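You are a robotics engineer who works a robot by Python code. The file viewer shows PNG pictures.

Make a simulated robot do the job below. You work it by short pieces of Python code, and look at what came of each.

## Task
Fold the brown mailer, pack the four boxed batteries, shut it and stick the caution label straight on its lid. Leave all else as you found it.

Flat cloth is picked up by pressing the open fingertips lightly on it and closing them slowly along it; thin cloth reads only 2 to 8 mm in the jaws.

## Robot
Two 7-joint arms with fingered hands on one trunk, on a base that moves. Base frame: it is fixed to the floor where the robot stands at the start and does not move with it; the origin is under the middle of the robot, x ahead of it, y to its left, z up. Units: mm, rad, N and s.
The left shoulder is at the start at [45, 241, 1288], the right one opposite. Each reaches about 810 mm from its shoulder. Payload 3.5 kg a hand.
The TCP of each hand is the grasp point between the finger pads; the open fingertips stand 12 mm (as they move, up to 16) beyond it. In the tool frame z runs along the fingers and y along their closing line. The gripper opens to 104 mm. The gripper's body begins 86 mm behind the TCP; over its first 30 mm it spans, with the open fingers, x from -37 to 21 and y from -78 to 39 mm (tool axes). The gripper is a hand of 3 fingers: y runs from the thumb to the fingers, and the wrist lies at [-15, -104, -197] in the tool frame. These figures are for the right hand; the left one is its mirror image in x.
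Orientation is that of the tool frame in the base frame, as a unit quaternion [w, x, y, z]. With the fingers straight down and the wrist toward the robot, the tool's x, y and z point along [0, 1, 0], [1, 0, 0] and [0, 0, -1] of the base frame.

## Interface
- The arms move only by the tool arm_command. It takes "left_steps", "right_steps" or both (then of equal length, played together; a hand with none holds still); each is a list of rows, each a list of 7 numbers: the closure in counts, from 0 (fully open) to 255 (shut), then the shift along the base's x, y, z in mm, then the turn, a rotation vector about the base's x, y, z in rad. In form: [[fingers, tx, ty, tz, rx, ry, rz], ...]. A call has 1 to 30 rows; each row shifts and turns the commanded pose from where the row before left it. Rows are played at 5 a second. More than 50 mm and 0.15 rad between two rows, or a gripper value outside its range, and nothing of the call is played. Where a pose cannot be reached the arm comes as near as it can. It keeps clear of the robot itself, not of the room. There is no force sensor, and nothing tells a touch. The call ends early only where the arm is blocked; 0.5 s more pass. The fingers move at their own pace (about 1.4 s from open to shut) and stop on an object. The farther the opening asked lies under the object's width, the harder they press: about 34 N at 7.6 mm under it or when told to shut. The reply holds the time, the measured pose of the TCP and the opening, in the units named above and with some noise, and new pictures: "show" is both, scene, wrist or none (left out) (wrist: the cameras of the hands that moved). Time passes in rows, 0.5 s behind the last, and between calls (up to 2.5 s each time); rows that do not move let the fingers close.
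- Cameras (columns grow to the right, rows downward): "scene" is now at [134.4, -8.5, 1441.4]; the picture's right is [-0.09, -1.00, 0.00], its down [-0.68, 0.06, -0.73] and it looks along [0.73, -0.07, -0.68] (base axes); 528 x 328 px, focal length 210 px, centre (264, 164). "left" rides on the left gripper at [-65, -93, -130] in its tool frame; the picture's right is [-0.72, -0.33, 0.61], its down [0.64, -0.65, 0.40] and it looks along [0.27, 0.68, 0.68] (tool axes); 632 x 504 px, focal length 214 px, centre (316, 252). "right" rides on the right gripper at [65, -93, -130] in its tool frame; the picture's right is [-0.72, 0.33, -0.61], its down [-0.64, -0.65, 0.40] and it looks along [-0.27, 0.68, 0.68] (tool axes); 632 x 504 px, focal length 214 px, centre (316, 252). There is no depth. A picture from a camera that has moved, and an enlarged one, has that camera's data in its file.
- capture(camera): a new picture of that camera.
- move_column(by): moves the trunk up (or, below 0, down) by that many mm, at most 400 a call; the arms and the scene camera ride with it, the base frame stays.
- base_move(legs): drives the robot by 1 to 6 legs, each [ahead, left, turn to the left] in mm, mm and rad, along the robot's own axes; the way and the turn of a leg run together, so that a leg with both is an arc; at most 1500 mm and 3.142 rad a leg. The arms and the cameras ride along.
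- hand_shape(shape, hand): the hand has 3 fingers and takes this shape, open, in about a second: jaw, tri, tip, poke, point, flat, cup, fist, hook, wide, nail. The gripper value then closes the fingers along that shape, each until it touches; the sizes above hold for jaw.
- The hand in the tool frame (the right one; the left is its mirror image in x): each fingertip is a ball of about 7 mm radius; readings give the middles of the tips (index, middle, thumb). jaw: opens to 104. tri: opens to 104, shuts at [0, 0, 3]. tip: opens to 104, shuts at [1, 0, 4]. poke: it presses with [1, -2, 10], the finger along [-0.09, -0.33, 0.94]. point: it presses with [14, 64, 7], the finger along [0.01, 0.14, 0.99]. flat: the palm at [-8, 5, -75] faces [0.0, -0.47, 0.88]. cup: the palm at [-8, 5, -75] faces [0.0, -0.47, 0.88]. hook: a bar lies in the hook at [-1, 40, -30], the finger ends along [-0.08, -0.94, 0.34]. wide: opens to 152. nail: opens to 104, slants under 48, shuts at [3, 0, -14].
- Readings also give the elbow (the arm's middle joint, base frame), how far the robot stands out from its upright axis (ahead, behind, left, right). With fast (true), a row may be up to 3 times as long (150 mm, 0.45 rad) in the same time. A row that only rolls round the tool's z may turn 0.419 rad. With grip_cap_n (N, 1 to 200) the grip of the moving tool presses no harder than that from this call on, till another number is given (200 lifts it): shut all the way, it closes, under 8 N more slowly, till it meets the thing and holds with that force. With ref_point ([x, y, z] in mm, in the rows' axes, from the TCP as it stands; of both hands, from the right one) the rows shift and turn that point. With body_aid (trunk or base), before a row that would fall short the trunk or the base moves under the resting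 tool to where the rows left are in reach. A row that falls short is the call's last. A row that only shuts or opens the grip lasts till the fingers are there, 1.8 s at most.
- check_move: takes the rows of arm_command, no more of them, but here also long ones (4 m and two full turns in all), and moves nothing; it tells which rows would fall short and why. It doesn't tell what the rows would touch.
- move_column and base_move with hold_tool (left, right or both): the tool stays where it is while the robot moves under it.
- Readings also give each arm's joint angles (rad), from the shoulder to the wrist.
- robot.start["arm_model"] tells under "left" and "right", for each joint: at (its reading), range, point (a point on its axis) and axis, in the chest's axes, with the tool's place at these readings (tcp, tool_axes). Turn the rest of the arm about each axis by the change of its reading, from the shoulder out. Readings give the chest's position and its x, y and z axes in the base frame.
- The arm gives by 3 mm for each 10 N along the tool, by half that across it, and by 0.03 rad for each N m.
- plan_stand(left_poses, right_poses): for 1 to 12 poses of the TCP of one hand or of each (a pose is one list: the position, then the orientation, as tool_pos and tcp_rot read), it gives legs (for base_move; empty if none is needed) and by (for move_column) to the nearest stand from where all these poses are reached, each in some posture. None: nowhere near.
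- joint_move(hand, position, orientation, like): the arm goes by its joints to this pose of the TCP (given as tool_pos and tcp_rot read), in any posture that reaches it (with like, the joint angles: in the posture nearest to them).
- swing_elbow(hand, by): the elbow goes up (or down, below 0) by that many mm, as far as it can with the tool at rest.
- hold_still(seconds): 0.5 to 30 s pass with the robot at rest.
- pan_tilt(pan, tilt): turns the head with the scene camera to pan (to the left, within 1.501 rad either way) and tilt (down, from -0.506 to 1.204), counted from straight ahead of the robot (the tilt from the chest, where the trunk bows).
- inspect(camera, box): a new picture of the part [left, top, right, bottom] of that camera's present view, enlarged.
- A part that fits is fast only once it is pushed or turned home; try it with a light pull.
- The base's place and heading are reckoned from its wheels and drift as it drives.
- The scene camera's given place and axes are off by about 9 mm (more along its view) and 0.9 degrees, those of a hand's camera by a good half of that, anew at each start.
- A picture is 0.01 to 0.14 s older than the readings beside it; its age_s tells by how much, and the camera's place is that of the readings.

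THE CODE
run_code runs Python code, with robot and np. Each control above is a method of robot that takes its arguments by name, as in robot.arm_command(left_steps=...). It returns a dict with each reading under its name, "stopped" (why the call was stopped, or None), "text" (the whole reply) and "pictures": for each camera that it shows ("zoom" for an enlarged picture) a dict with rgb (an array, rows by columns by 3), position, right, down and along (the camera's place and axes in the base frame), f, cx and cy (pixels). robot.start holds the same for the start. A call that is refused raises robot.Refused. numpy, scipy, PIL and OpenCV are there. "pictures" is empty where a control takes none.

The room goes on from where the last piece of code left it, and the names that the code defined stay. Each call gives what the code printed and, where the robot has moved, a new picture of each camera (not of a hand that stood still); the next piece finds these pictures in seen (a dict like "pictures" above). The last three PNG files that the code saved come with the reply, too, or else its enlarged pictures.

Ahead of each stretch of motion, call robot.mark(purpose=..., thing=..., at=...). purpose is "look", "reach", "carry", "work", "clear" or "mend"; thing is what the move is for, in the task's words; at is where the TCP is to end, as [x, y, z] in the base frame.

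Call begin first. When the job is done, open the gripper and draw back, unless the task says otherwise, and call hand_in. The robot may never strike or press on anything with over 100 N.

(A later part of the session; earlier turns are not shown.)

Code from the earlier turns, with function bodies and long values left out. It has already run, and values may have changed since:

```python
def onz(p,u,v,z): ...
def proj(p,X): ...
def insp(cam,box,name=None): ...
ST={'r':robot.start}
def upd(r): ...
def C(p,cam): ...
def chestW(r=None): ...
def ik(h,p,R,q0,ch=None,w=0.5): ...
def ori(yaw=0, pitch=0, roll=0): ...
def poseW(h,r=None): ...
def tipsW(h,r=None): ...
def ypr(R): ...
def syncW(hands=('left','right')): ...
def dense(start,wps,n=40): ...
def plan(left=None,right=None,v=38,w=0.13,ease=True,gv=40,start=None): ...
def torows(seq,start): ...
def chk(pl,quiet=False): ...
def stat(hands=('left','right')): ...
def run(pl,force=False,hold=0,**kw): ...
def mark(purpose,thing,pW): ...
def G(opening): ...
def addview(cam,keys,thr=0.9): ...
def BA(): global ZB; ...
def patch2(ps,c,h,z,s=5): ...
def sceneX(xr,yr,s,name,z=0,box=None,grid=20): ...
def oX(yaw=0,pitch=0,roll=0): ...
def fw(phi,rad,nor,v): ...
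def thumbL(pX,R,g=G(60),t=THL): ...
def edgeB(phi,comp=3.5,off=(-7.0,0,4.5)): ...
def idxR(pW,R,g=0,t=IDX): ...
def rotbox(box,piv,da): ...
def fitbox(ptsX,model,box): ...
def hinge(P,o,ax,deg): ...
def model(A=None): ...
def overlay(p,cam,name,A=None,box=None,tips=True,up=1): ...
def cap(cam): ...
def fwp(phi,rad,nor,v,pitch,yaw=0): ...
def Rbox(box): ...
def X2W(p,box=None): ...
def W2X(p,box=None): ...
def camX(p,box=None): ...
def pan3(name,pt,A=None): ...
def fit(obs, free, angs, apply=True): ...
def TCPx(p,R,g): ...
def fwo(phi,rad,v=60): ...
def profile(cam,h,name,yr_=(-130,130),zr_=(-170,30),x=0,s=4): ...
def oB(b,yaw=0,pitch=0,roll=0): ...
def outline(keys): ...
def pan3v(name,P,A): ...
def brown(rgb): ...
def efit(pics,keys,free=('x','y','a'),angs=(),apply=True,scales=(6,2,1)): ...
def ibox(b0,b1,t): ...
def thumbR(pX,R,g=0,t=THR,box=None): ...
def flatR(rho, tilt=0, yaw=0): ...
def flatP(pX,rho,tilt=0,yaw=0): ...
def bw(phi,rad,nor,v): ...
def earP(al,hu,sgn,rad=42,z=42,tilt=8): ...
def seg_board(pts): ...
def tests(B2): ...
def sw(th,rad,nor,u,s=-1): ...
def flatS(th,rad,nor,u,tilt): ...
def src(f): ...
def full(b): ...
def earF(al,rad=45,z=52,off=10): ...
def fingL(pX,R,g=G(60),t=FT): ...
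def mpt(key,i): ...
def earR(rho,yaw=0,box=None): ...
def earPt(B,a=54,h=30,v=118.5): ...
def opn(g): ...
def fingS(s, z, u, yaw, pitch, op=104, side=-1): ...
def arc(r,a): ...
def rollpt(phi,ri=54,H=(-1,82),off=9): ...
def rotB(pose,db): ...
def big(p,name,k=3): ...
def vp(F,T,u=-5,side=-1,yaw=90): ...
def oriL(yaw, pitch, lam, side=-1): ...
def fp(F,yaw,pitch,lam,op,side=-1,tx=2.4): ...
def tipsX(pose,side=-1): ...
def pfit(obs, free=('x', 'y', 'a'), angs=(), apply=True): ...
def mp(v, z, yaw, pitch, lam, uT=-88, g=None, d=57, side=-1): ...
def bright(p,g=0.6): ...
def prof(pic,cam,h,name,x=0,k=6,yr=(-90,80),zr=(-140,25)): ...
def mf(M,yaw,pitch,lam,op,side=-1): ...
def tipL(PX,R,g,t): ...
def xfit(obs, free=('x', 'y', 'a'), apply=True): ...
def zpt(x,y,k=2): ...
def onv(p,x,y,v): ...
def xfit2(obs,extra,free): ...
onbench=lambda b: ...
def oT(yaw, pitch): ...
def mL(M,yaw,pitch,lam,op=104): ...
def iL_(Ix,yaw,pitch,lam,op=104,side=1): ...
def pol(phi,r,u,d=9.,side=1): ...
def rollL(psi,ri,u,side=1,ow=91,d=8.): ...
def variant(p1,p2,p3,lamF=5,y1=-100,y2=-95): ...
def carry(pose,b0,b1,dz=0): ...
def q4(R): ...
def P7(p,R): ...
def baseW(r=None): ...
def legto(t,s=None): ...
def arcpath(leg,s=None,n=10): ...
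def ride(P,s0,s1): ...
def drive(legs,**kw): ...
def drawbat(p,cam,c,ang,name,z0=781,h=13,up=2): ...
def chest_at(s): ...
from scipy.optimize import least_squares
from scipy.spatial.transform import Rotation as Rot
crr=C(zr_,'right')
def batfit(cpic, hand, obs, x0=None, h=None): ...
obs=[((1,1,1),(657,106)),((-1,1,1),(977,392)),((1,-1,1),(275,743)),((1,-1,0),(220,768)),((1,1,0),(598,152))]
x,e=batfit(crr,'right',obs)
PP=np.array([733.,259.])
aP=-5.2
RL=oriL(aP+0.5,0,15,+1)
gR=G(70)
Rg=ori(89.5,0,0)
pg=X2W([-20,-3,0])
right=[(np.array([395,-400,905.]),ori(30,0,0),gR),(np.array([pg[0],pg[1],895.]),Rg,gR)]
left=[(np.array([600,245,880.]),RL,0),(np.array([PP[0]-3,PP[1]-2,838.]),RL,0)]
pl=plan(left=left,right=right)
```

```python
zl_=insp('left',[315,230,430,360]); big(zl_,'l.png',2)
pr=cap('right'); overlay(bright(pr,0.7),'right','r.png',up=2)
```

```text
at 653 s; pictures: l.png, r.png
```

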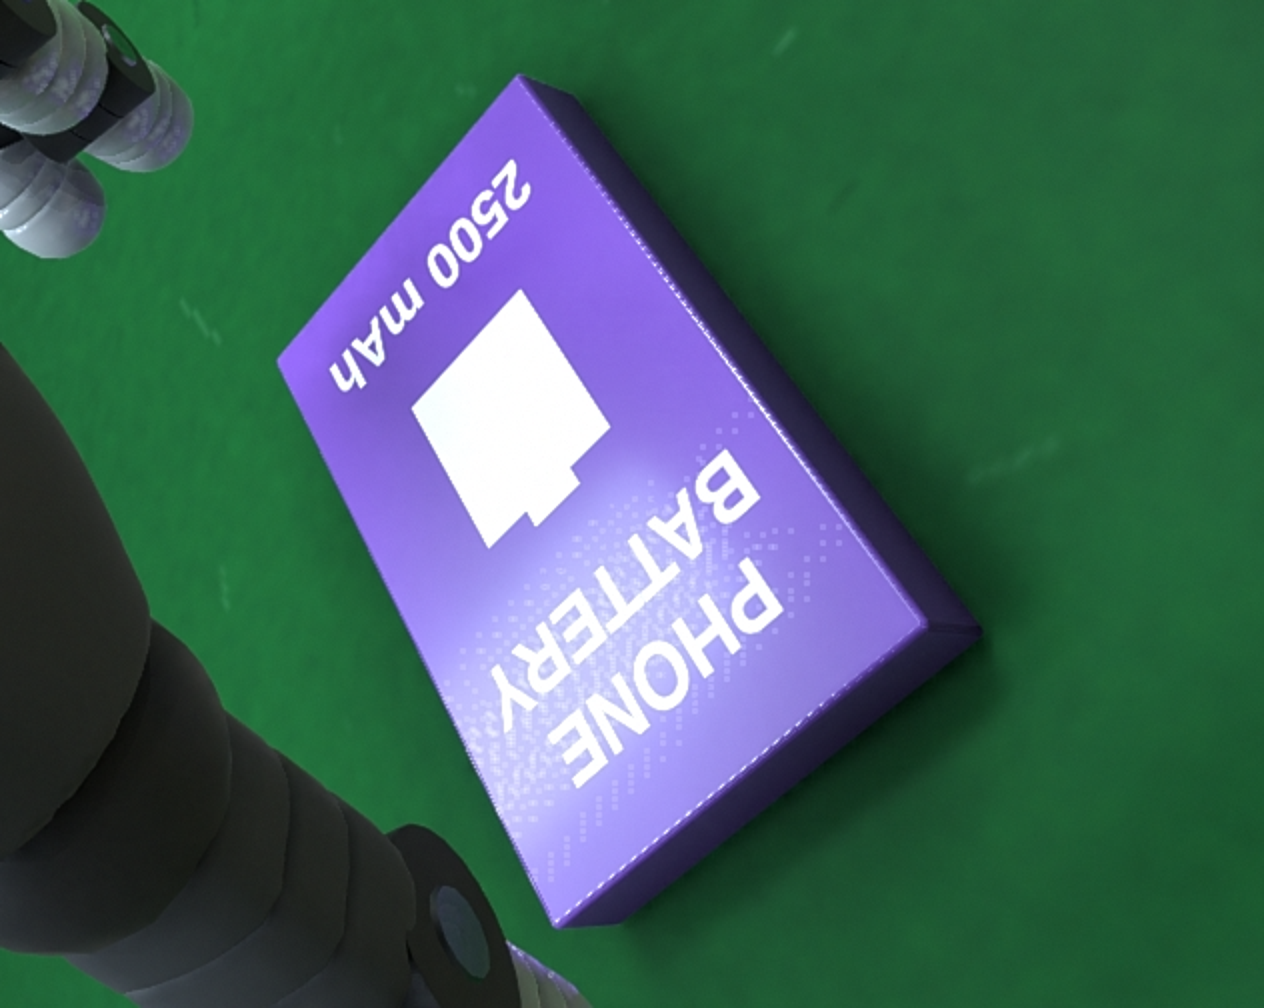

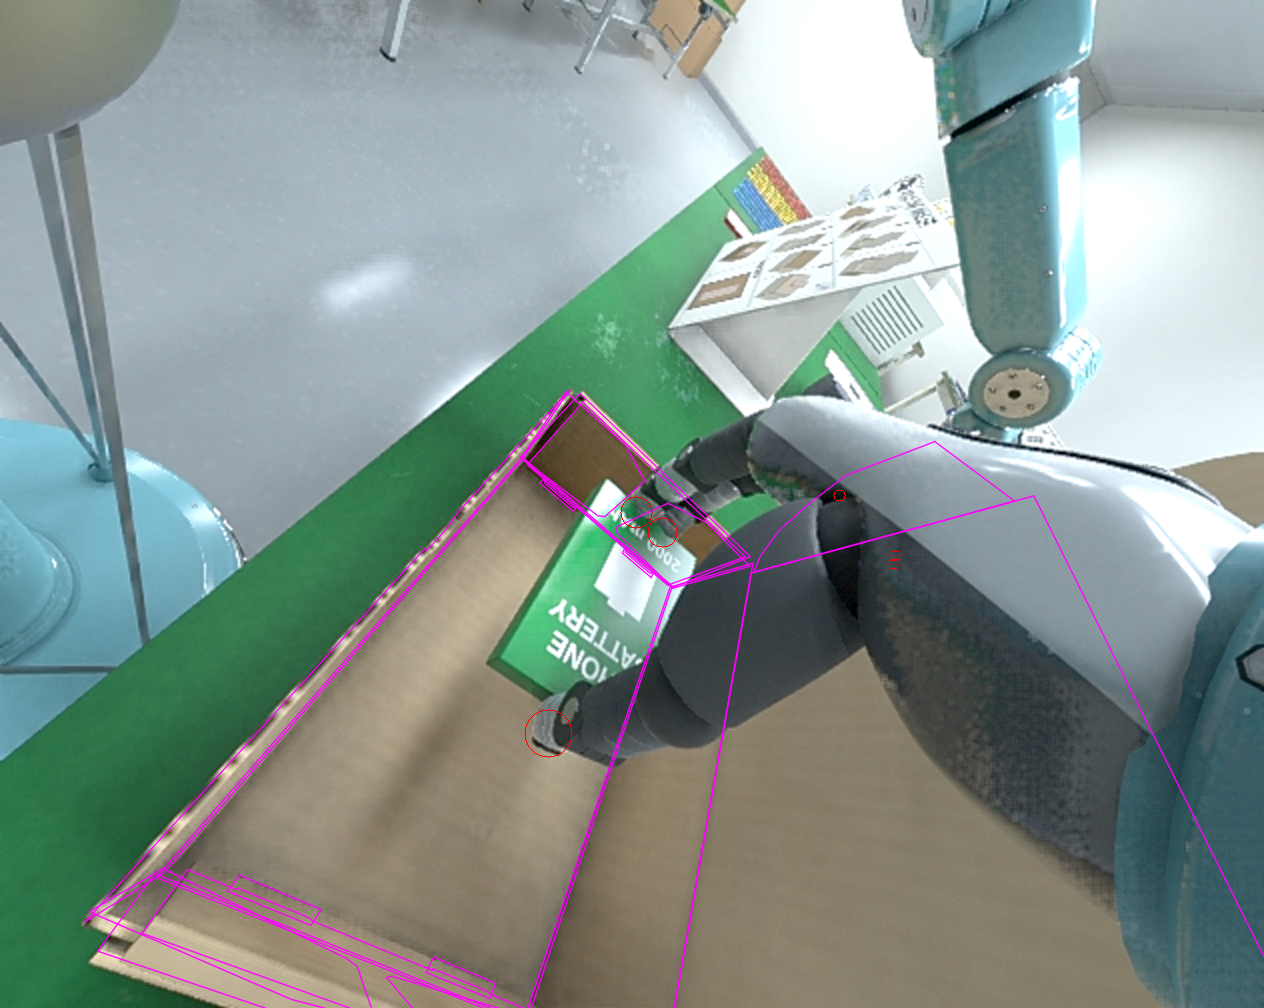

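```python
cl_=C(zl_,'left')
def batW(cpic,pts,h=12.7,z0=781):
    P=np.array([onz(cpic,*zpt(x,y),z0+h) for x,y in pts])
    d=(P[0]+P[1])/2-(P[2]+P[3])/2; w=(P[0]+P[3])/2-(P[1]+P[2])/2
    return P.mean(0).round(1),np.linalg.norm(d).round(1),np.linalg.norm(w).round(1),np.degrees(np.arctan2(d[1],d[0])).round(1),(np.degrees(np.arctan2(w[1],w[0]))-90).round(1)
for h in (12.7,15,10): print(batW(cl_,[(277,360),(519,75),(927,625),(556,927)],h))
```

```text
(array([737.3, 254.8, 793.7]), np.float64(88.0), np.float64(57.7), np.float64(-5.5), np.float64(-5.6))
(array([735.8, 253.6, 796. ]), np.float64(86.8), np.float64(56.9), np.float64(-5.5), np.float64(-5.6))
(array([739.2, 256.2, 791. ]), np.float64(89.5), np.float64(58.6), np.float64(-5.5), np.float64(-5.6))
at 653 s; pictures: none, as the robot has not moved
```

```python
RL=oriL(-5.0,0,15,+1)
pL=np.array([735.,254.,792.3]); pRr=np.array([pg[0]+1,pg[1],795.5])
pl=plan(left=[(pL+[0,0,12],RL,0),(pL,RL,0)],right=[(pRr+[0,0,15],Rg,gR),(pRr,Rg,gR)],v=30)
print({k:len(v) for k,v in pl.items()})
mark('carry','green boxed battery onto the mailer floor (left hand down around the purple one)',pRr)
run(pl,grip_cap_n=15)
```

```text
{'left': 5, 'right': 5}
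left p [734.8 253.6 791.8] ypr [-5.4  0.2 14.8] err [-0.2 -0.4 -0.5] rot err [-0.2 -0.1  0.1] open 96.5 tips [[-5.6, 57.7, 2.3], [11.7, 59.0, 4.2], [-0.2, -60.2, 2.3]] q [ 0.98  0.98 -1.17  0.9   0.96 -0.56  0.26] elbow [ 369.  238. 1098.]
right p [419.9 -92.5 796.6] ypr [89.2  0.2 -0.1] err [0.5 0.3 1.1] rot err [ 0.2 -0.1 -0.3] open 82.8 tips [[5.4, 49.7, 4.2], [-10.8, 51.0, 3.5], [0.4, -47.1, 3.3]] q [ 1.06 -0.08 -1.53  1.25  1.3  -0.9  -0.61] elbow [ 283. -432. 1039.]
at 656 s; pictures: scene, right, left
```

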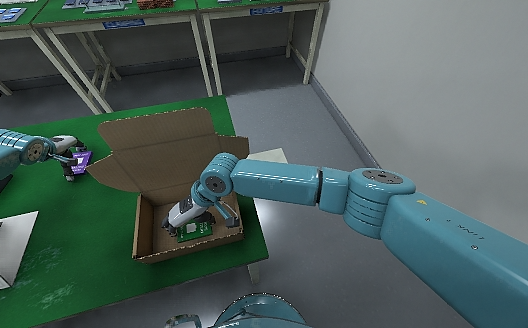

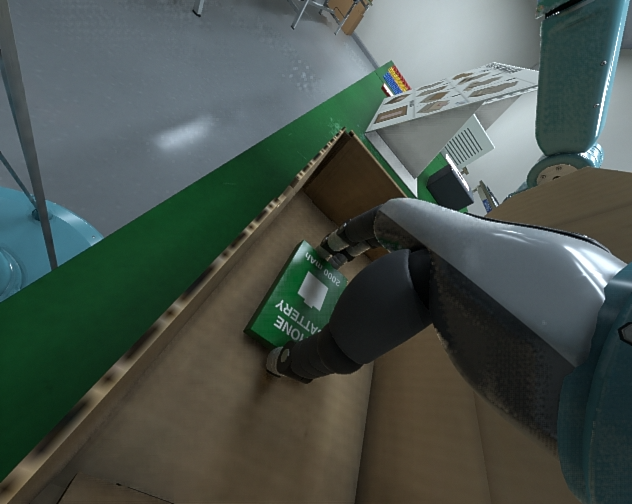

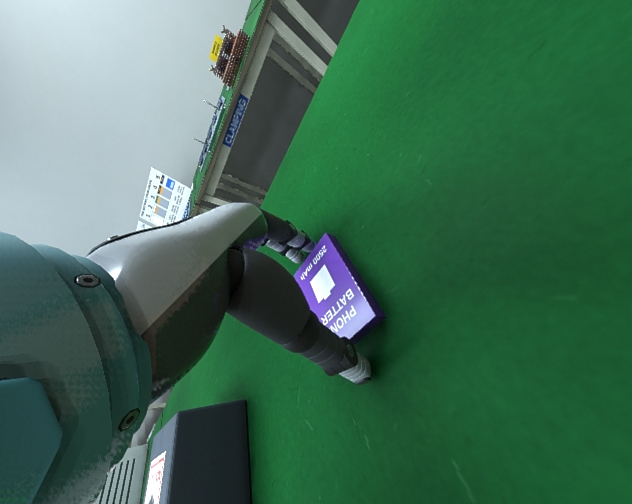

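```python
mark('reach','purple boxed battery (right hand lets go of the green one)',pL)
pl=plan(left=[(pL,RL,G(70))],right=[(pRr+[0,0,-0.5],Rg,0)])
print(pl)
run(pl,hold=2,grip_cap_n=15)
```

```text
{'left': [(array([735. , 254. , 792.3]), Rotation.from_matrix(array([[ 0.093,  0.995,  0.025],
                            [ 0.961, -0.096,  0.258],
                            [ 0.259,  0.   , -0.966]])), np.float64(13.89423076923076)), (array([735. , 254. , 792.3]), Rotation.from_matrix(array([[ 0.093,  0.995,  0.025],
                            [ 0.961, -0.096,  0.258],
                            [ 0.259,  0.   , -0.966]])), np.float64(41.68269230769229)), (array([735. , 254. , 792.3]), Rotation.from_matrix(array([[ 0.093,  0.995,  0.025],
                            [ 0.961, -0.096,  0.258],
                            [ 0.259,  0.   , -0.966]])), np.float64(69.47115384615384)), (array([735. , 254. , 792.3]), Rotation.from_matrix(array([[ 0.093,  0.995,  0.025],
                            [ 0.961, -0.096,  0.258],
                            [ 0.259,  0.   , -0.966]])), np.float64(83.3653846153846))], 'right': [(array([419.475, -92.825, 795.417]), Rotation.from_matrix(array([[-1.   ,  0.009,  0.   ],
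                            [ 0.009,  1.   ,  0.   ],
                            [ 0.   ,  0.   , -1.   ]])), np.float64(69.47115384615384)), (array([419.475, -92.825, 795.25 ]), Rotation.from_matrix(array([[-1.   ,  0.009,  0.   ],
                            [ 0.009,  1.   ,  0.   ],
                            [ 0.   ,  0.   , -1.   ]])), np.float64(41.68269230769231)), (array([419.475, -92.825, 795.083]), Rotation.from_matrix(array([[-1.   ,  0.009,  0.   ],
                            [ 0.009,  1.   ,  0.   ],
                            [ 0.   ,  0.   , -1.   ]])), np.float64(13.894230769230765)), (array([419.475, -92.825, 795.   ]), Rotation.from_matrix(array([[-1.   ,  0.009,  0.   ],
                            [ 0.009,  1.   ,  0.   ],
                            [ 0.   ,  0.   , -1.   ]])), np.float64(0.0))]}
left p [735.3 253.6 792.5] ypr [-5.3  0.5 14.8] err [ 0.3 -0.4  0.2] rot err [-0.2 -0.4  0. ] open 85.5 tips [[-5.7, 49.4, 3.6], [11.3, 49.5, 4.1], [1.1, -48.8, 4.0]] q [ 0.98  0.99 -1.17  0.9   0.95 -0.56  0.27] elbow [ 369.  235. 1098.]
right p [418.9 -93.  795.6] ypr [89.2  0.1 -0.1] err [-0.6 -0.2  0.6] rot err [ 0.1 -0.1 -0.3] open 95.8 tips [[5.1, 58.4, 1.9], [-11.1, 59.2, 4.8], [-0.1, -59.9, 2.0]] q [ 1.06 -0.08 -1.53  1.25  1.3  -0.9  -0.61] elbow [ 283. -432. 1039.]
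at 665 s; pictures: scene, right, left
```

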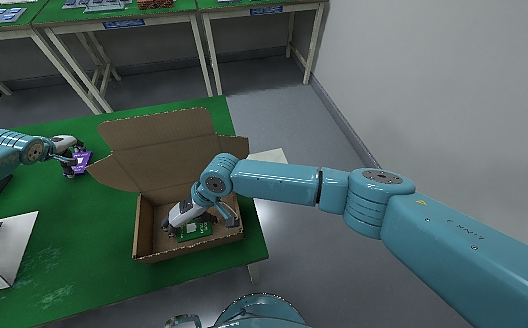

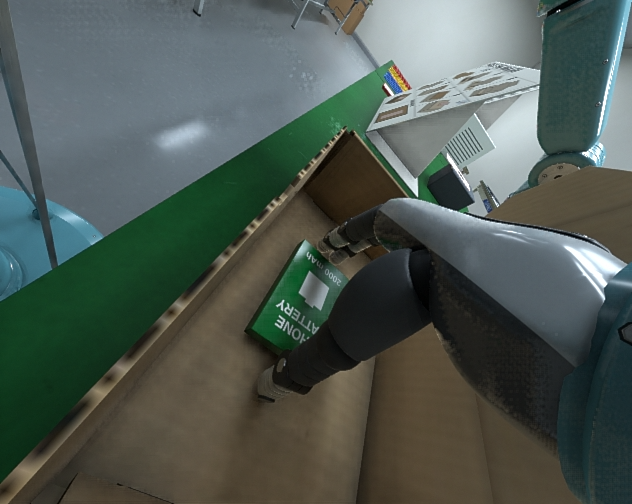

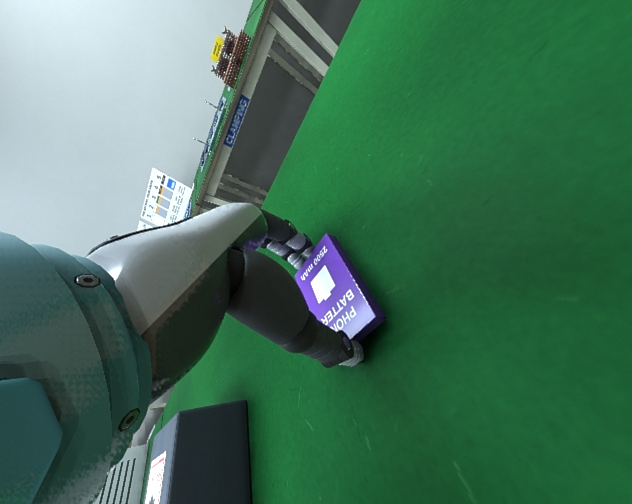

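```python
from scipy.spatial import cKDTree
from matplotlib.path import Path as _P
```

```text
Traceback (most recent call last):
  File "code193", line 2, in <module>
    from matplotlib.path import Path as _P
ModuleNotFoundError: No module named 'matplotlib'
at 665 s; pictures: none, as the robot has not moved
```

```python
from scipy.spatial import cKDTree
import cv2
def polypts(P,step=4):
    P=np.asarray(P,float); c=P.mean(0); U,S,Vt=np.linalg.svd(P-c); q=(P-c)@Vt[:2].T
    lo,hi=q.min(0),q.max(0)
    g=np.stack(np.meshgrid(np.arange(lo[0],hi[0]+step,step),np.arange(lo[1],hi[1]+step,step)),-1).reshape(-1,2)
    ct=q.astype(np.float32).reshape(-1,1,2)
    g=np.array([p for p in g if cv2.pointPolygonTest(ct,(float(p[0]),float(p[1])),False)>=0]).reshape(-1,2)
    E=[P[i]+(P[(i+1)%len(P)]-P[i])*t for i in range(len(P)) for t in np.linspace(0,1,max(2,int(np.linalg.norm(P[(i+1)%len(P)]-P[i])/2)))]
    return np.vstack([g@Vt[:2]+c,E])
def hsph(h,op=104):
    y=op/2+7
    S=[('tipI',(6,y,3),7.5),('tipM',(-11,y,4),7.5),('tipT',(0,-y-1,2.5),7.5),
       ('f1',(6,y*0.75+17,-22),10),('f1',(-11,y*0.75+17,-22),10),('f2',(6,y*0.35+33,-48),12),('f2',(-12,y*0.35+33,-48),12),
       ('t1',(0,-y*0.8-12,-22),11),('t2',(2,-y*0.5-24,-48),15),('t3',(2,-y*0.2-32,-78),19),
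       ('knuckle',(-3,38,-72),24),('palm',(-8,5,-98),30),('body',(-8,-38,-120),36),('body2',(-12,-72,-158),38),('wrist',(-15,-104,-197),50),('cam',(65,-93,-130),24),('camarm',(35,-105,-160),18)]
    m=-1 if h=='left' else 1
    return [(n,np.array([m*c[0],c[1],c[2]],float),r) for n,c,r in S]
BOARD=[[388,345,781],[388,770,781],[518,770,1060],[518,345,1060]]
def trees(keys=('F','B','lid','tuck','dL','dR','oL','oR','iL','iR'),A=None,box=None,extra={}):
    M=model(A); T={k:cKDTree(np.array([X2W(p,box) for p in polypts(M[k])])) for k in keys}
    for k,v in extra.items(): T[k]=cKDTree(polypts(v,6))
    return T
def clear(h,poses,T,op=None,skip=(),top=6):
    out={}
    for i,(p,R,g) in enumerate(poses):
        o=op if op is not None else opn(g)
        for n,c,r in hsph(h,o):
            if n in skip: continue
            w=p+R.apply(c)
            for k,t in T.items():
                d=t.query(w)[0]-r
                if d<out.get((n,k),(1e9,))[0]: out[(n,k)]=(round(float(d),1),i)
    return sorted([(v[0],v[1],k) for k,v in out.items()])[:top]
T0=trees(extra={'board':BOARD})
gP=G(70)
RLb=oriL(-90,0,15,+1)
pb=X2W([42,0,0])
left=[(np.array([725,250,830.]),RL,gP),(np.array([570,225,875.]),oriL(-20,0,15,1),gP),(np.array([440,150,900.]),oriL(-55,0,15,1),gP),(np.array([445,10,900.]),oriL(-85,0,15,1),gP),(np.array([pb[0]-5,pb[1],885.]),RLb,gP)]
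s=baseW(); print(s)
pRd=np.array([s[0]+280*np.cos(s[2])+230*np.sin(s[2]), s[1]+280*np.sin(s[2])-230*np.cos(s[2]),940]); print(pRd)
right=[(np.array([418,-93,890.]),Rg,0),(np.array([370,-230,925.]),ori(60,0,0),0),(pRd,ori(5,0,0),0)]
pl=plan(left=left,right=right)
print({k:len(v) for k,v in pl.items()})
print(clear('left',pl['left'],T0,op=87)); print(clear('right',pl['right'],T0))
print([round(float(np.linalg.norm(a[0]-b[0]))) for a,b in zip(pl['left'],pl['right'])])
chk(pl)
```

```text
(np.float64(42.466400825682456), np.float64(-170.59514881998396), -0.263)
[ 253.043 -465.48   940.   ]
{'left': 21, 'right': 21}
[(27.6, 16, ('tipT', 'oL')), (28.0, 13, ('tipI', 'iL')), (28.0, 16, ('tipT', 'iL')), (29.2, 13, ('tipI', 'oL')), (29.9, 20, ('tipM', 'lid')), (30.6, 13, ('tipM', 'iL'))]
[(40.9, 8, ('tipT', 'iR')), (42.0, 8, ('tipT', 'oR')), (43.3, 0, ('t1', 'iR')), (45.4, 0, ('t2', 'iR')), (46.6, 0, ('f1', 'F')), (46.6, 0, ('tipI', 'F'))]
[468, 463, 443, 418, 393, 372, 359, 351, 346, 345, 347, 350, 345, 338, 336, 343, 357, 376, 399, 425, 440]
check: right hand would fall short: row 17, 18, 19, 20, 21 (row 17: joint 4 at its end (1 is at the shoulder); short by 35.0 mm and 0.122 rad; the last pose is in reach with the trunk moved by 100.0 mm; with body_aid the robot looks for a place from which the rows are in reach)
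left fingertips at the last pose, as now bent (base frame): [[655.0, -603.0, 880.0], [672.0, -600.0, 884.0], [640.0, -507.0, 881.0]]
right fingertips at the last pose, as now bent (base frame): [[571.0, -946.0, 939.0], [576.0, -962.0, 937.0], [459.0, -988.0, 939.0]]
at 667 s; pictures: scene
```

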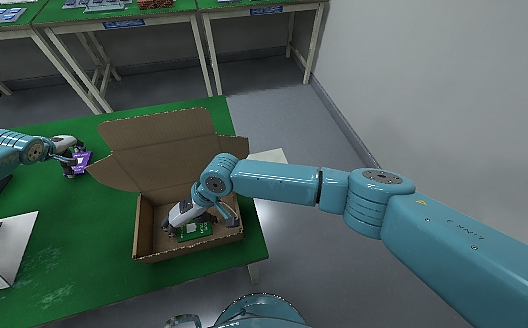

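```python
def relW(a,l,z,s=None):
    s=baseW() if s is None else s
    return np.array([s[0]+a*np.cos(s[2])-l*np.sin(s[2]), s[1]+a*np.sin(s[2])+l*np.cos(s[2]),z])
pRd=relW(335,-235,895); print(pRd)
right=[(np.array([418,-93,890.]),Rg,0),(np.array([385,-260,915.]),ori(55,0,0),0),(pRd,ori(0,0,0),0)]
pl=plan(left=left,right=right)
print(clear('right',pl['right'],T0))
if chk(pl):
    mark('carry','purple boxed battery into the mailer (right hand draws back)',[pb[0],pb[1],795])
    run(pl,grip_cap_n=15)
```

```text
[ 304.852 -484.607  895.   ]
[(35.6, 8, ('tipT', 'iR')), (36.1, 8, ('tipT', 'oR')), (43.1, 12, ('tipM', 'oR')), (43.3, 0, ('t1', 'iR')), (43.5, 12, ('tipI', 'iR')), (43.5, 12, ('tipI', 'oR'))]
check: right hand would fall short: row 19, 20, 21 (row 19: joint 4 at its end (1 is at the shoulder); short by 30.0 mm and 0.105 rad; the last pose is in reach with the trunk moved by 50.0 mm; with body_aid the robot looks for a place from which the rows are in reach)
left fingertips at the last pose, as now bent (base frame): [[655.0, -602.0, 880.0], [672.0, -600.0, 884.0], [641.0, -506.0, 881.0]]
right fingertips at the last pose, as now bent (base frame): [[627.0, -958.0, 894.0], [631.0, -974.0, 892.0], [513.0, -990.0, 894.0]]
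at 670 s; pictures: scene
```

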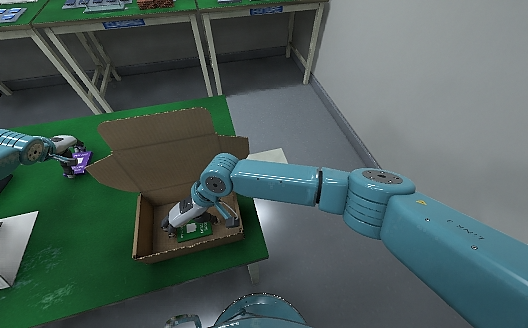

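```python
pRd=relW(345,-340,890); print(pRd)
right=[(np.array([418,-93,890.]),Rg,0),(np.array([385,-280,905.]),ori(60,0,0),0),(pRd,ori(20,0,0),0)]
pl=plan(left=left,right=right)
print(clear('right',pl['right'],T0))
if chk(pl):
    mark('carry','purple boxed battery into the mailer (right hand draws back)',[pb[0],pb[1],795])
    run(pl,grip_cap_n=15)
```

```text
[ 287.211 -588.597  890.   ]
[(29.4, 8, ('tipT', 'oR')), (29.5, 8, ('tipT', 'iR')), (32.8, 11, ('tipM', 'iR')), (33.7, 11, ('tipM', 'oR')), (35.7, 11, ('tipI', 'iR')), (37.2, 11, ('tipI', 'oR'))]
check: every row is in reach
left fingertips at the last pose, as now bent (base frame): [[656.0, -602.0, 880.0], [672.0, -600.0, 884.0], [641.0, -506.0, 881.0]]
right fingertips at the last pose, as now bent (base frame): [[624.0, -1045.0, 888.0], [633.0, -1059.0, 887.0], [527.0, -1114.0, 888.0]]
left p [473.7 -91.3 883.4] ypr [-90.4   0.4  14.9] err [-1.8 -0.9 -1.6] rot err [-0.3  0.1  0. ] open 84.9 tips [[-6.6, 48.3, 4.2], [11.3, 49.5, 4.1], [0.0, -48.9, 3.9]] q [-1.1   2.17  0.6   2.22  0.65 -0.29  0.41] elbow [ 400.  229. 1255.]
right p [ 287.3 -588.2  889.7] ypr [20.1  0.5 -0.1] err [ 0.1  0.4 -0.3] rot err [ 0.  -0.5  0.1] open 95.8 tips [[5.1, 58.4, 1.9], [-11.1, 59.2, 4.8], [-0.1, -59.9, 2.0]] q [ 0.92  1.67 -1.36  2.26  1.17 -0.45  0.12] elbow [ -41. -712. 1221.]
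at 678 s; pictures: scene, right, left
```

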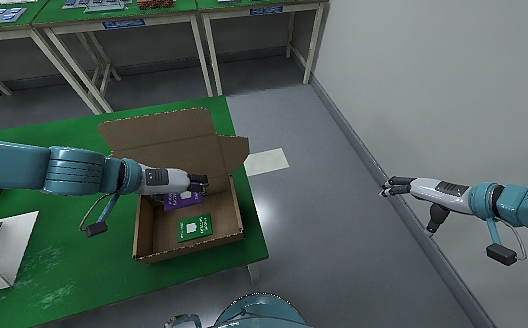

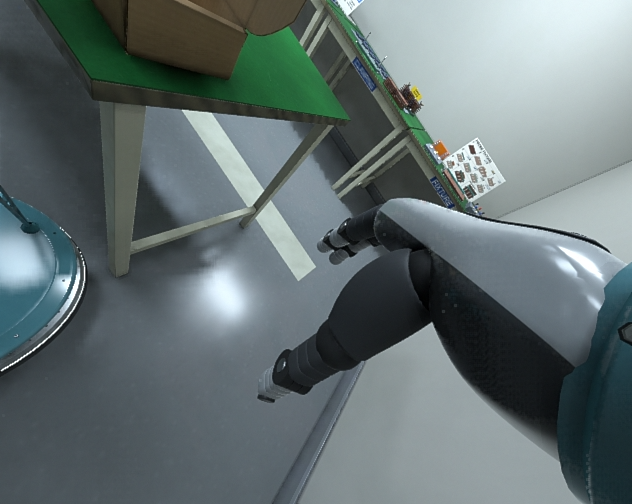

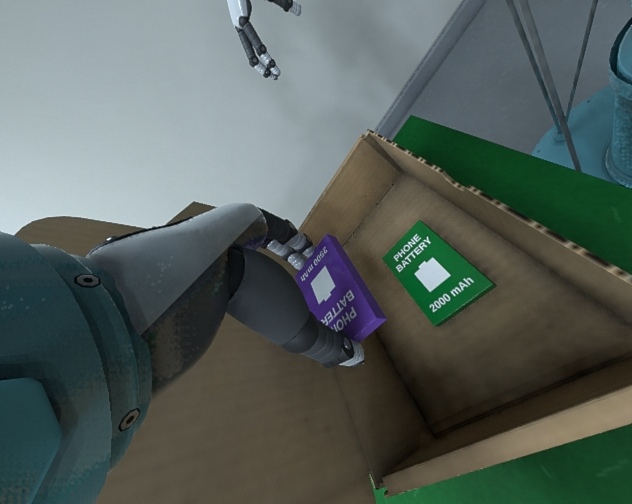

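```python
zl_=insp('left',[285,190,505,360]); big(bright(zl_,0.7),'l.png',2)
pl_=cap('left'); overlay(bright(pl_,0.6),'left','o1.png',up=2)
```

```text
at 681 s; pictures: l.png, o1.png
```

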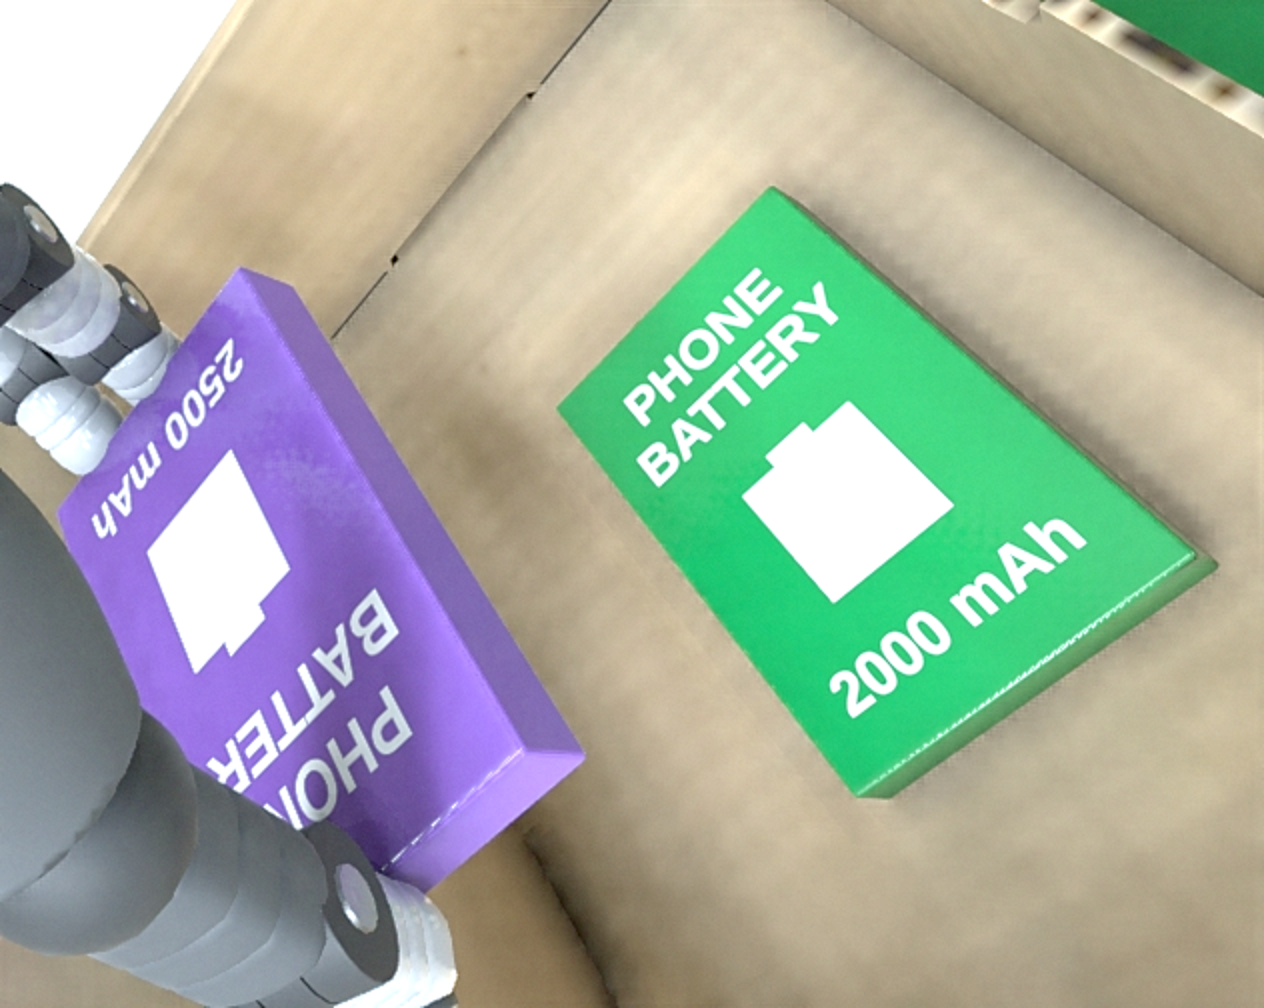

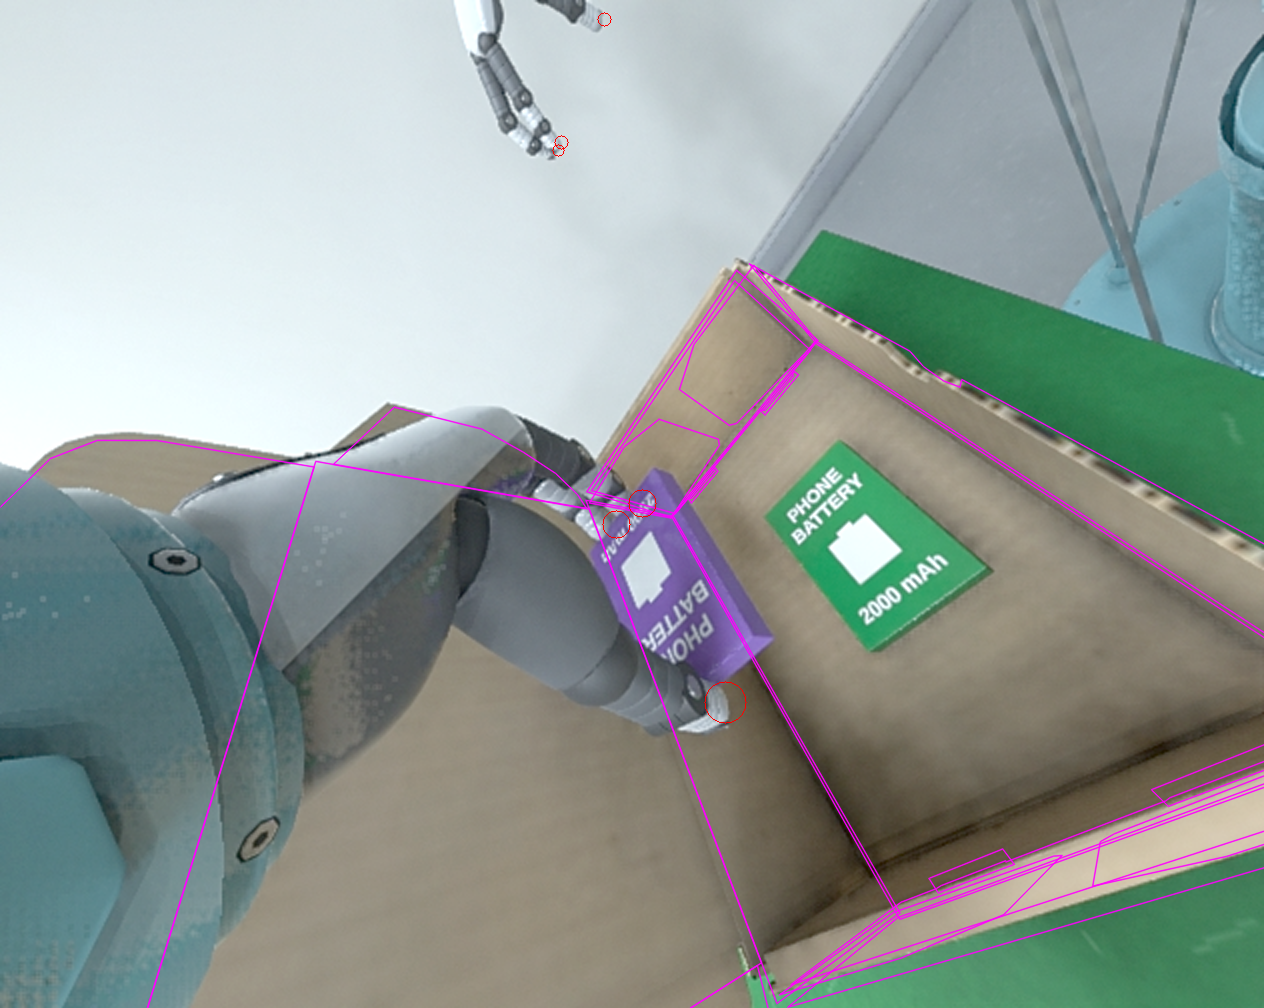

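```python
cl_=C(zl_,'left'); cw=C(pl_,'left')
g=[onz(cl_,*zpt(x,y),783+12.7) for x,y in [(558,409),(771,186),(1196,555),(858,795)]]
print('green X',[W2X(p).round(1).tolist() for p in g])
print('back edge X',[W2X(onz(cl_,*zpt(x,y),783)).round(1).tolist() for x,y in [(525,838),(612,990)]],[W2X(onz(cw,*zpt(x,y),783)).round(1).tolist() for x,y in [(752,668),(865,868),(1165,745)]])
print('front edge',[W2X(onz(cl_,*zpt(x,y),783)).round(1).tolist() for x,y in [(830,3),(1262,296),(607,3),(335,335)]])
obs=[((-1,1,1),(241,268)),((1,1,1),(59,512)),((-1,-1,1),(523,750)),((-1,-1,0),(585,755)),((-1,1,0),(293,285))]
xb,e=batfit(cl_,'left',obs,x0=[0,0,0,0,0.26,0,13.]); print(xb[:3].round(1),np.degrees(xb[3:6]).round(1),xb[6].round(1),e)
p,R=poseW('left')
for sx in(-1,1):
    for sy in(-1,1):
        print(sx,sy,W2X(p+R.apply(xb[:3]+Rot.from_rotvec(xb[3:6]).apply([sx*28.7,sy*43.4,xb[6]]))).round(1))
print(W2X(p))
```

```text
green X [[14.2, -48.3, 12.7], [-43.8, -48.5, 12.7], [-43.3, 40.5, 12.7], [14.5, 40.0, 12.7]]
back edge X [[79.5, 8.0, 0.0], [79.1, 39.0, 0.0]] [[80.6, 8.2, 0.0], [79.9, 102.8, 0.0], [-37.2, 104.9, 0.0]]
front edge [[-74.7, -76.2, 0.0], [-74.1, 15.5, 0.0], [-49.7, -122.8, 0.0], [54.4, -123.0, 0.0]]
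[ 2.7  1.1 -4.8] [  0.5 -15.3   0.3] 11.2 0.5372484723581863
-1 -1 [ 7.9 41.5 94.8]
-1 1 [  7.6 -45.3  94.6]
1 -1 [65.3 41.3 94.4]
1 1 [ 65.  -45.5  94.1]
[ 35.164  -0.987 100.4  ]
at 681 s; pictures: none, as the robot has not moved
```

```python
pb=X2W([46,1,0]); 
left=[(np.array([pb[0],pb[1],835.]),RLb,gP),(np.array([pb[0],pb[1],806.]),RLb,gP),(np.array([pb[0],pb[1],795.]),RLb,gP)]
pl=plan(left=left,v=22)
print(len(pl['left']),clear('left',pl['left'],T0,op=87),clear('left',[(left[-1][0],RLb,0)],T0))
if chk(pl):
    mark('carry','purple boxed battery onto the mailer floor',left[-1][0])
    run(pl,grip_cap_n=15)
```

```text
6 [(12.4, 5, ('tipM', 'B')), (19.0, 5, ('f1', 'B')), (21.8, 1, ('tipM', 'lid')), (23.3, 5, ('tipT', 'B')), (23.6, 2, ('f1', 'lid')), (23.9, 5, ('cam', 'iL'))] [(12.4, 0, ('tipM', 'B')), (19.0, 0, ('f1', 'B')), (23.3, 0, ('tipT', 'B')), (23.9, 0, ('cam', 'iL')), (25.2, 0, ('f2', 'B')), (25.8, 0, ('cam', 'oL'))]
check: left hand would fall short: row 5, 6 (row 5: joint 1, 2 at its end (1 is at the shoulder); short by 9.0 mm and 0.0 rad; another posture of the arm reaches the last pose; with body_aid the robot looks for a place from which the rows are in reach)
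left fingertips at the last pose, as now bent (base frame): [[664.0, -599.0, 790.0], [680.0, -597.0, 794.0], [649.0, -503.0, 791.0]]
at 684 s; pictures: scene
```

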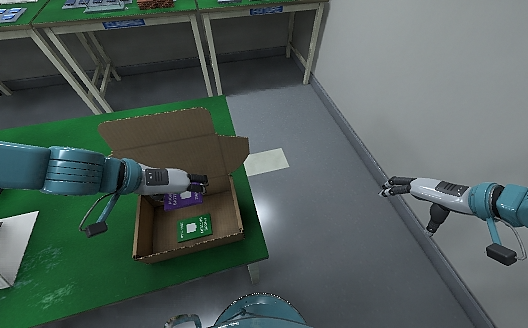

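```python
am=robot.start['arm_model']['left']
print(type(am), am.keys() if isinstance(am,dict) else len(am))
try:
    for j in am['joints']: print(j['range'])
except Exception as e: print(am)
print(chestW())
r=ik('left',left[-1][0],RLb,np.array(ST['r']['left_joint angles'])); print(r)
```

```text
<class 'dict'> dict_keys(['at', 'range', 'point', 'axis', 'slides', 'tcp', 'tool_axes'])
{'at': [0.70529, 0.01728, -0.52098, 2.02842, 0.01065, -2.0101, 0.52552], 'range': [[-1.15192, 2.96706], [-0.40143, 2.56563], [-2.56563, 2.56563], [0.03491, 2.51327], [-2.86234, 2.86234], [-2.00713, 2.00713], [-3.00197, 3.00197]], 'point': [[20.0, 173.5, 0.0], [20.0, 240.5, 0.0], [78.6, 242.1, -68.9], [234.6, 231.4, -213.7], [287.5, 185.1, -151.8], [346.4, 99.2, 6.2], [382.5, 99.2, -35.3]], 'axis': [[0.0, -1.0, 0.0], [0.7615, 0.0, 0.6482], [-0.6481, -0.0173, 0.7613], [-0.3692, -0.8672, -0.334], [-0.3111, 0.454, -0.8349], [-0.3785, -0.865, -0.3293], [-0.6567, 0.0002, 0.7542]], 'slides': [False, False, False, False, False, False, False], 'tcp': [464.5, 84.0, -183.2], 'tool_axes': [[0.0002, 1.0, -0.0001], [0.9975, -0.0002, 0.0706], [0.0706, -0.0001, -0.9975]]}
(array([  80.058, -179.364, 1216.8  ]), array([[ 0.958,  0.264,  0.115],
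       [-0.262,  0.965, -0.031],
       [-0.119, -0.   ,  0.993]]))
(array([-1.152,  2.566,  0.251,  2.024, -0.874, -0.359,  2.089]), 18.126974529990417, array([[ 145.008,  -17.254, 1214.403],
       [ 162.693,   47.372, 1214.396],
       [ 245.622,   75.733, 1236.817],
       [ 449.124,  133.114, 1263.557],
       [ 469.029,  100.108, 1178.185],
       [ 451.818,   21.222, 1007.03 ],
       [ 462.217,  -11.723,  964.227]]))
at 684 s; pictures: none, as the robot has not moved
```

```python
mark('carry','purple boxed battery onto the mailer floor',left[-1][0])
r=robot.swing_elbow(hand='left',by=-120); upd(r); print(r['text'][:300]); stat(('left',))
pl=plan(left=left,v=22)
chk(pl)
```

```text
time_s: 685.6
left_tool_pos: [648.7, -555.0, 883.6]
left_tcp_rot: [-0.011, 0.986, 0.107, 0.13]
left_opening: 84.9
left_shape: jaw
left_fingertips: [[-6.6, 48.3, 4.2], [11.3, 49.5, 4.1], [0.0, -48.9, 3.9]]
left_joint angles: [-1.126, 2.14, 0.648, 2.231, 0.75, -0.321, 0.295]
left_elbow: [501.8, -254.2
left p [473.7 -91.1 883.6] ypr [-90.4   0.4  15. ] err [-1.8 -0.7 -1.4] rot err [-0.4  0.   0. ] open 84.9 tips [[-6.6, 48.3, 4.2], [11.3, 49.5, 4.1], [0.0, -48.9, 3.9]] q [-1.13  2.14  0.65  2.23  0.75 -0.32  0.3 ] elbow [ 397.  235. 1247.]
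check: left hand would fall short: row 5, 6 (row 5: joint 1, 2 at its end (1 is at the shoulder); short by 9.0 mm and 0.0 rad; another posture of the arm reaches the last pose; with body_aid the robot looks for a place from which the rows are in reach)
left fingertips at the last pose, as now bent (base frame): [[664.0, -599.0, 790.0], [680.0, -597.0, 794.0], [649.0, -503.0, 791.0]]
at 687 s; pictures: scene
```

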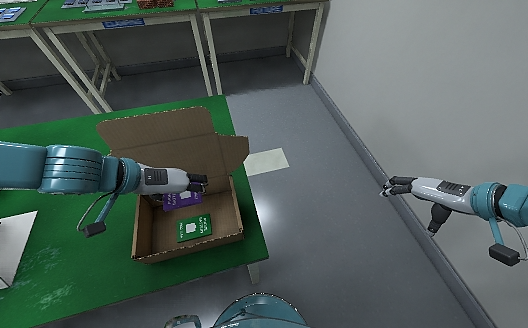

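```python
r=robot.move_column(by=-40); upd(r); syncW(); stat(); print(r['stopped'], chestW()[0])
left=[(np.array([pb[0],pb[1],822.]),RLb,gP),(np.array([pb[0],pb[1],804.]),RLb,gP),(np.array([pb[0],pb[1],795.]),RLb,gP)]
pl=plan(left=left,v=20)
print(len(pl['left']))
chk(pl)
```

```text
left p [474.6 -90.9 844.4] ypr [-90.4   0.   15.1] err [0. 0. 0.] rot err [0. 0. 0.] open 84.4 tips [[-6.6, 48.3, 4.2], [11.3, 49.5, 4.1], [0.4, -49.3, 3.2]] q [-1.04  2.16  0.56  2.27  0.57 -0.32  0.49] elbow [ 411.  227. 1217.]
right p [ 285.9 -588.8  850.4] ypr [20.  -0.2  0.1] err [0. 0. 0.] rot err [0. 0. 0.] open 95.8 tips [[5.1, 58.4, 1.9], [-11.1, 59.2, 4.8], [-0.1, -59.9, 2.0]] q [ 0.52  1.74 -0.99  2.3   1.11 -0.37  0.21] elbow [ -25. -711. 1204.]
None [  91.806 -183.169 1175.6  ]
4
check: every row is in reach
left fingertips at the last pose, as now bent (base frame): [[665.0, -599.0, 790.0], [681.0, -596.0, 795.0], [650.0, -503.0, 793.0]]
at 691 s; pictures: scene, right, left
```

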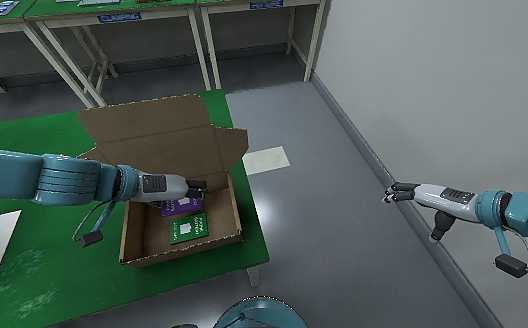

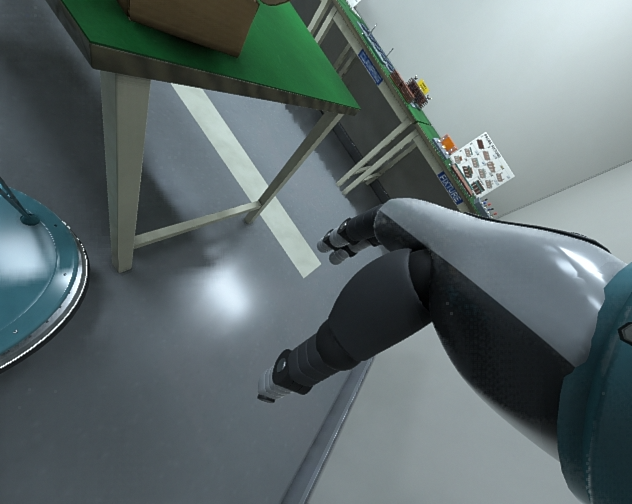

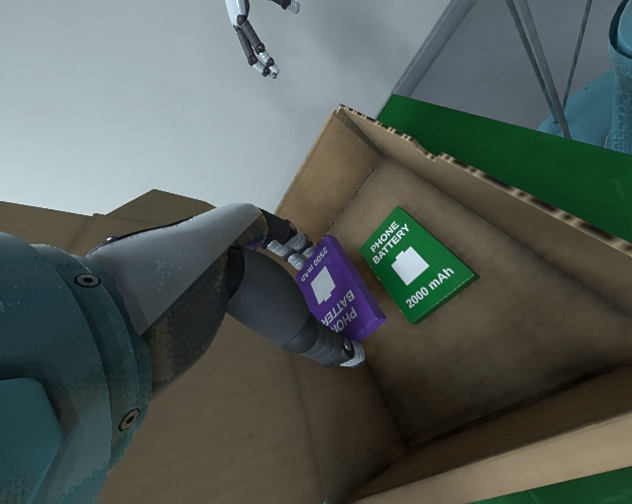

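```python
pb=X2W([45.3,0,0])
left=[(np.array([pb[0],pb[1],822.]),RLb,gP),(np.array([pb[0],pb[1],803.]),RLb,gP),(np.array([pb[0],pb[1],794.]),RLb,gP)]
pl=plan(left=left,v=18)
run(pl,grip_cap_n=15)
zl_=insp('left',[285,190,505,360]); big(bright(zl_,0.7),'l.png',2)
```

```text
left p [484.  -90.6 795.5] ypr [-90.5   0.3  15. ] err [ 0.2 -0.2  1.5] rot err [-0.3  0.  -0.1] open 84.4 tips [[-6.6, 48.3, 4.2], [11.2, 48.1, 3.9], [-0.1, -50.8, 2.9]] q [-1.18  2.29  0.51  2.13 -0.03 -0.26  1.06] elbow [ 436.  197. 1201.]
at 695 s; pictures: scene, left, l.png
```

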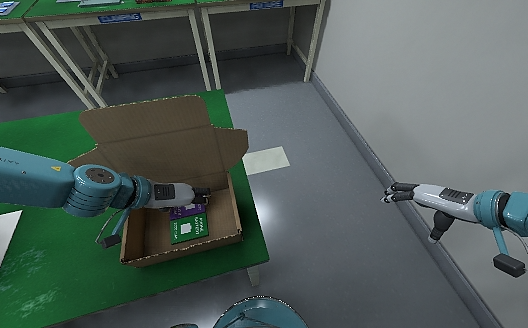

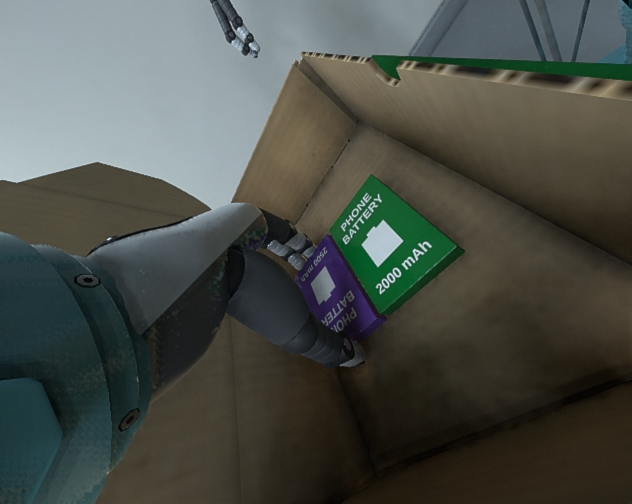

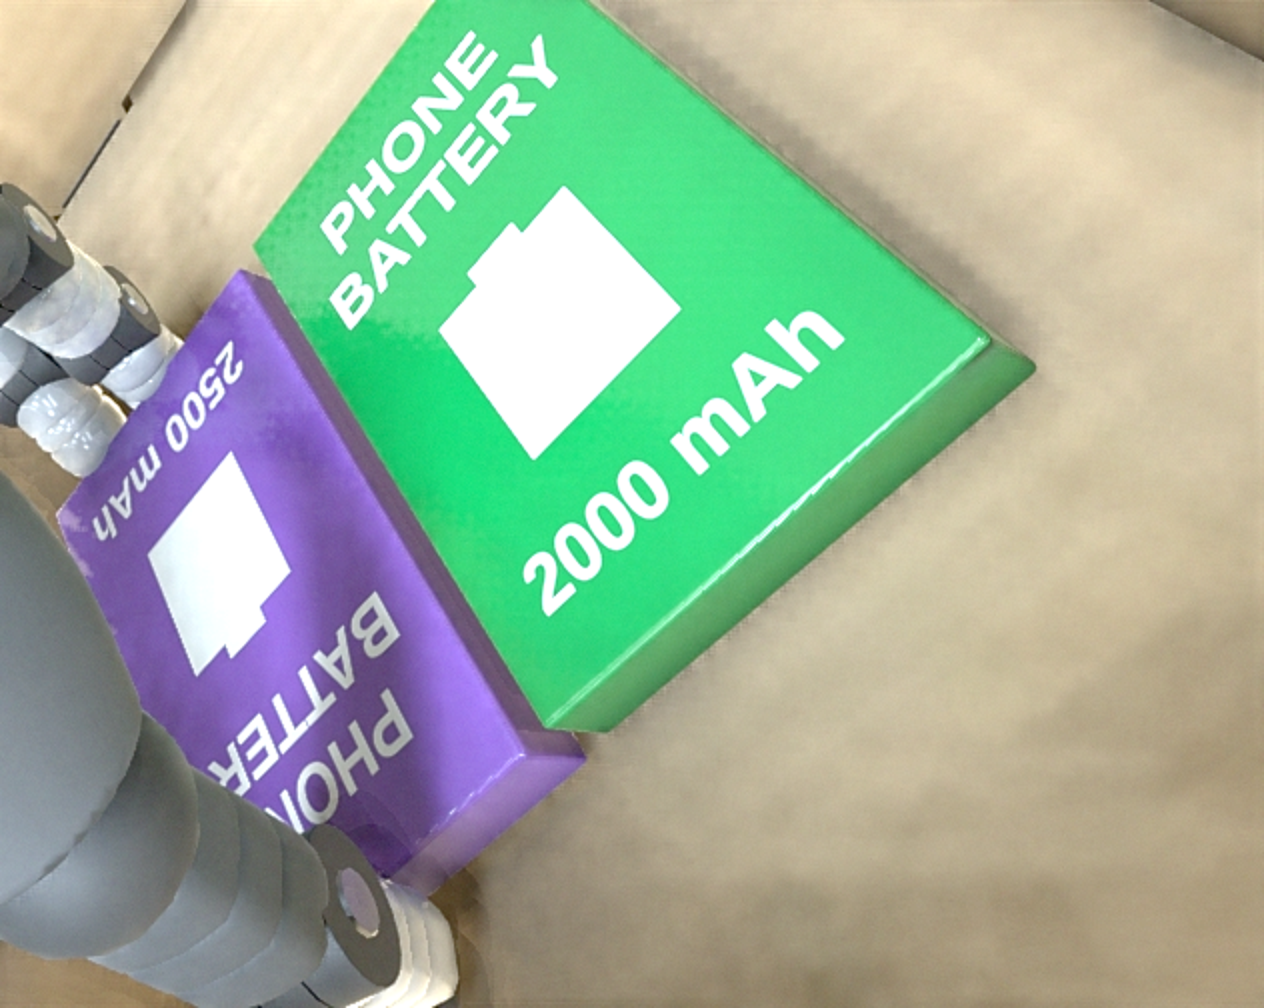

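```python
p0=left[-1][0]
mark('clear','purple boxed battery',[p0[0],p0[1],890])
pl=plan(left=[(p0,RLb,0)]); run(pl,hold=1,grip_cap_n=15)
r=robot.move_column(by=98); upd(r); syncW(); stat(); print(r['stopped'], chestW()[0])
```

```text
left p [485.2 -91.1 794. ] ypr [-90.3   0.   15. ] err [ 1.4 -0.7  0. ] rot err [-0.  -0.   0.2] open 99.1 tips [[-5.4, 58.7, 3.2], [10.9, 59.4, 4.4], [0.3, -59.8, 1.3]] q [-1.18  2.29  0.51  2.13 -0.04 -0.26  1.07] elbow [ 435.  198. 1199.]
left p [485.8 -90.5 890.5] ypr [-90.3   0.   15. ] err [0. 0. 0.] rot err [0. 0. 0.] open 99.1 tips [[-5.4, 58.7, 3.2], [10.9, 59.4, 4.4], [0.3, -59.8, 1.3]] q [-1.16  2.48  0.36  2.04 -0.63 -0.24  1.82] elbow [ 427.  161. 1325.]
right p [ 287.8 -588.3  946.7] ypr [20.   0.2 -0.1] err [0. 0. 0.] rot err [0. 0. 0.] open 95.8 tips [[5.1, 58.4, 1.9], [-11.1, 59.2, 4.8], [-0.1, -59.9, 2.0]] q [ 0.27  1.66 -0.75  2.22  1.19 -0.43  0.14] elbow [ -39. -712. 1284.]
None [  68.415 -175.994 1272.7  ]
at 706 s; pictures: scene, right, left
```

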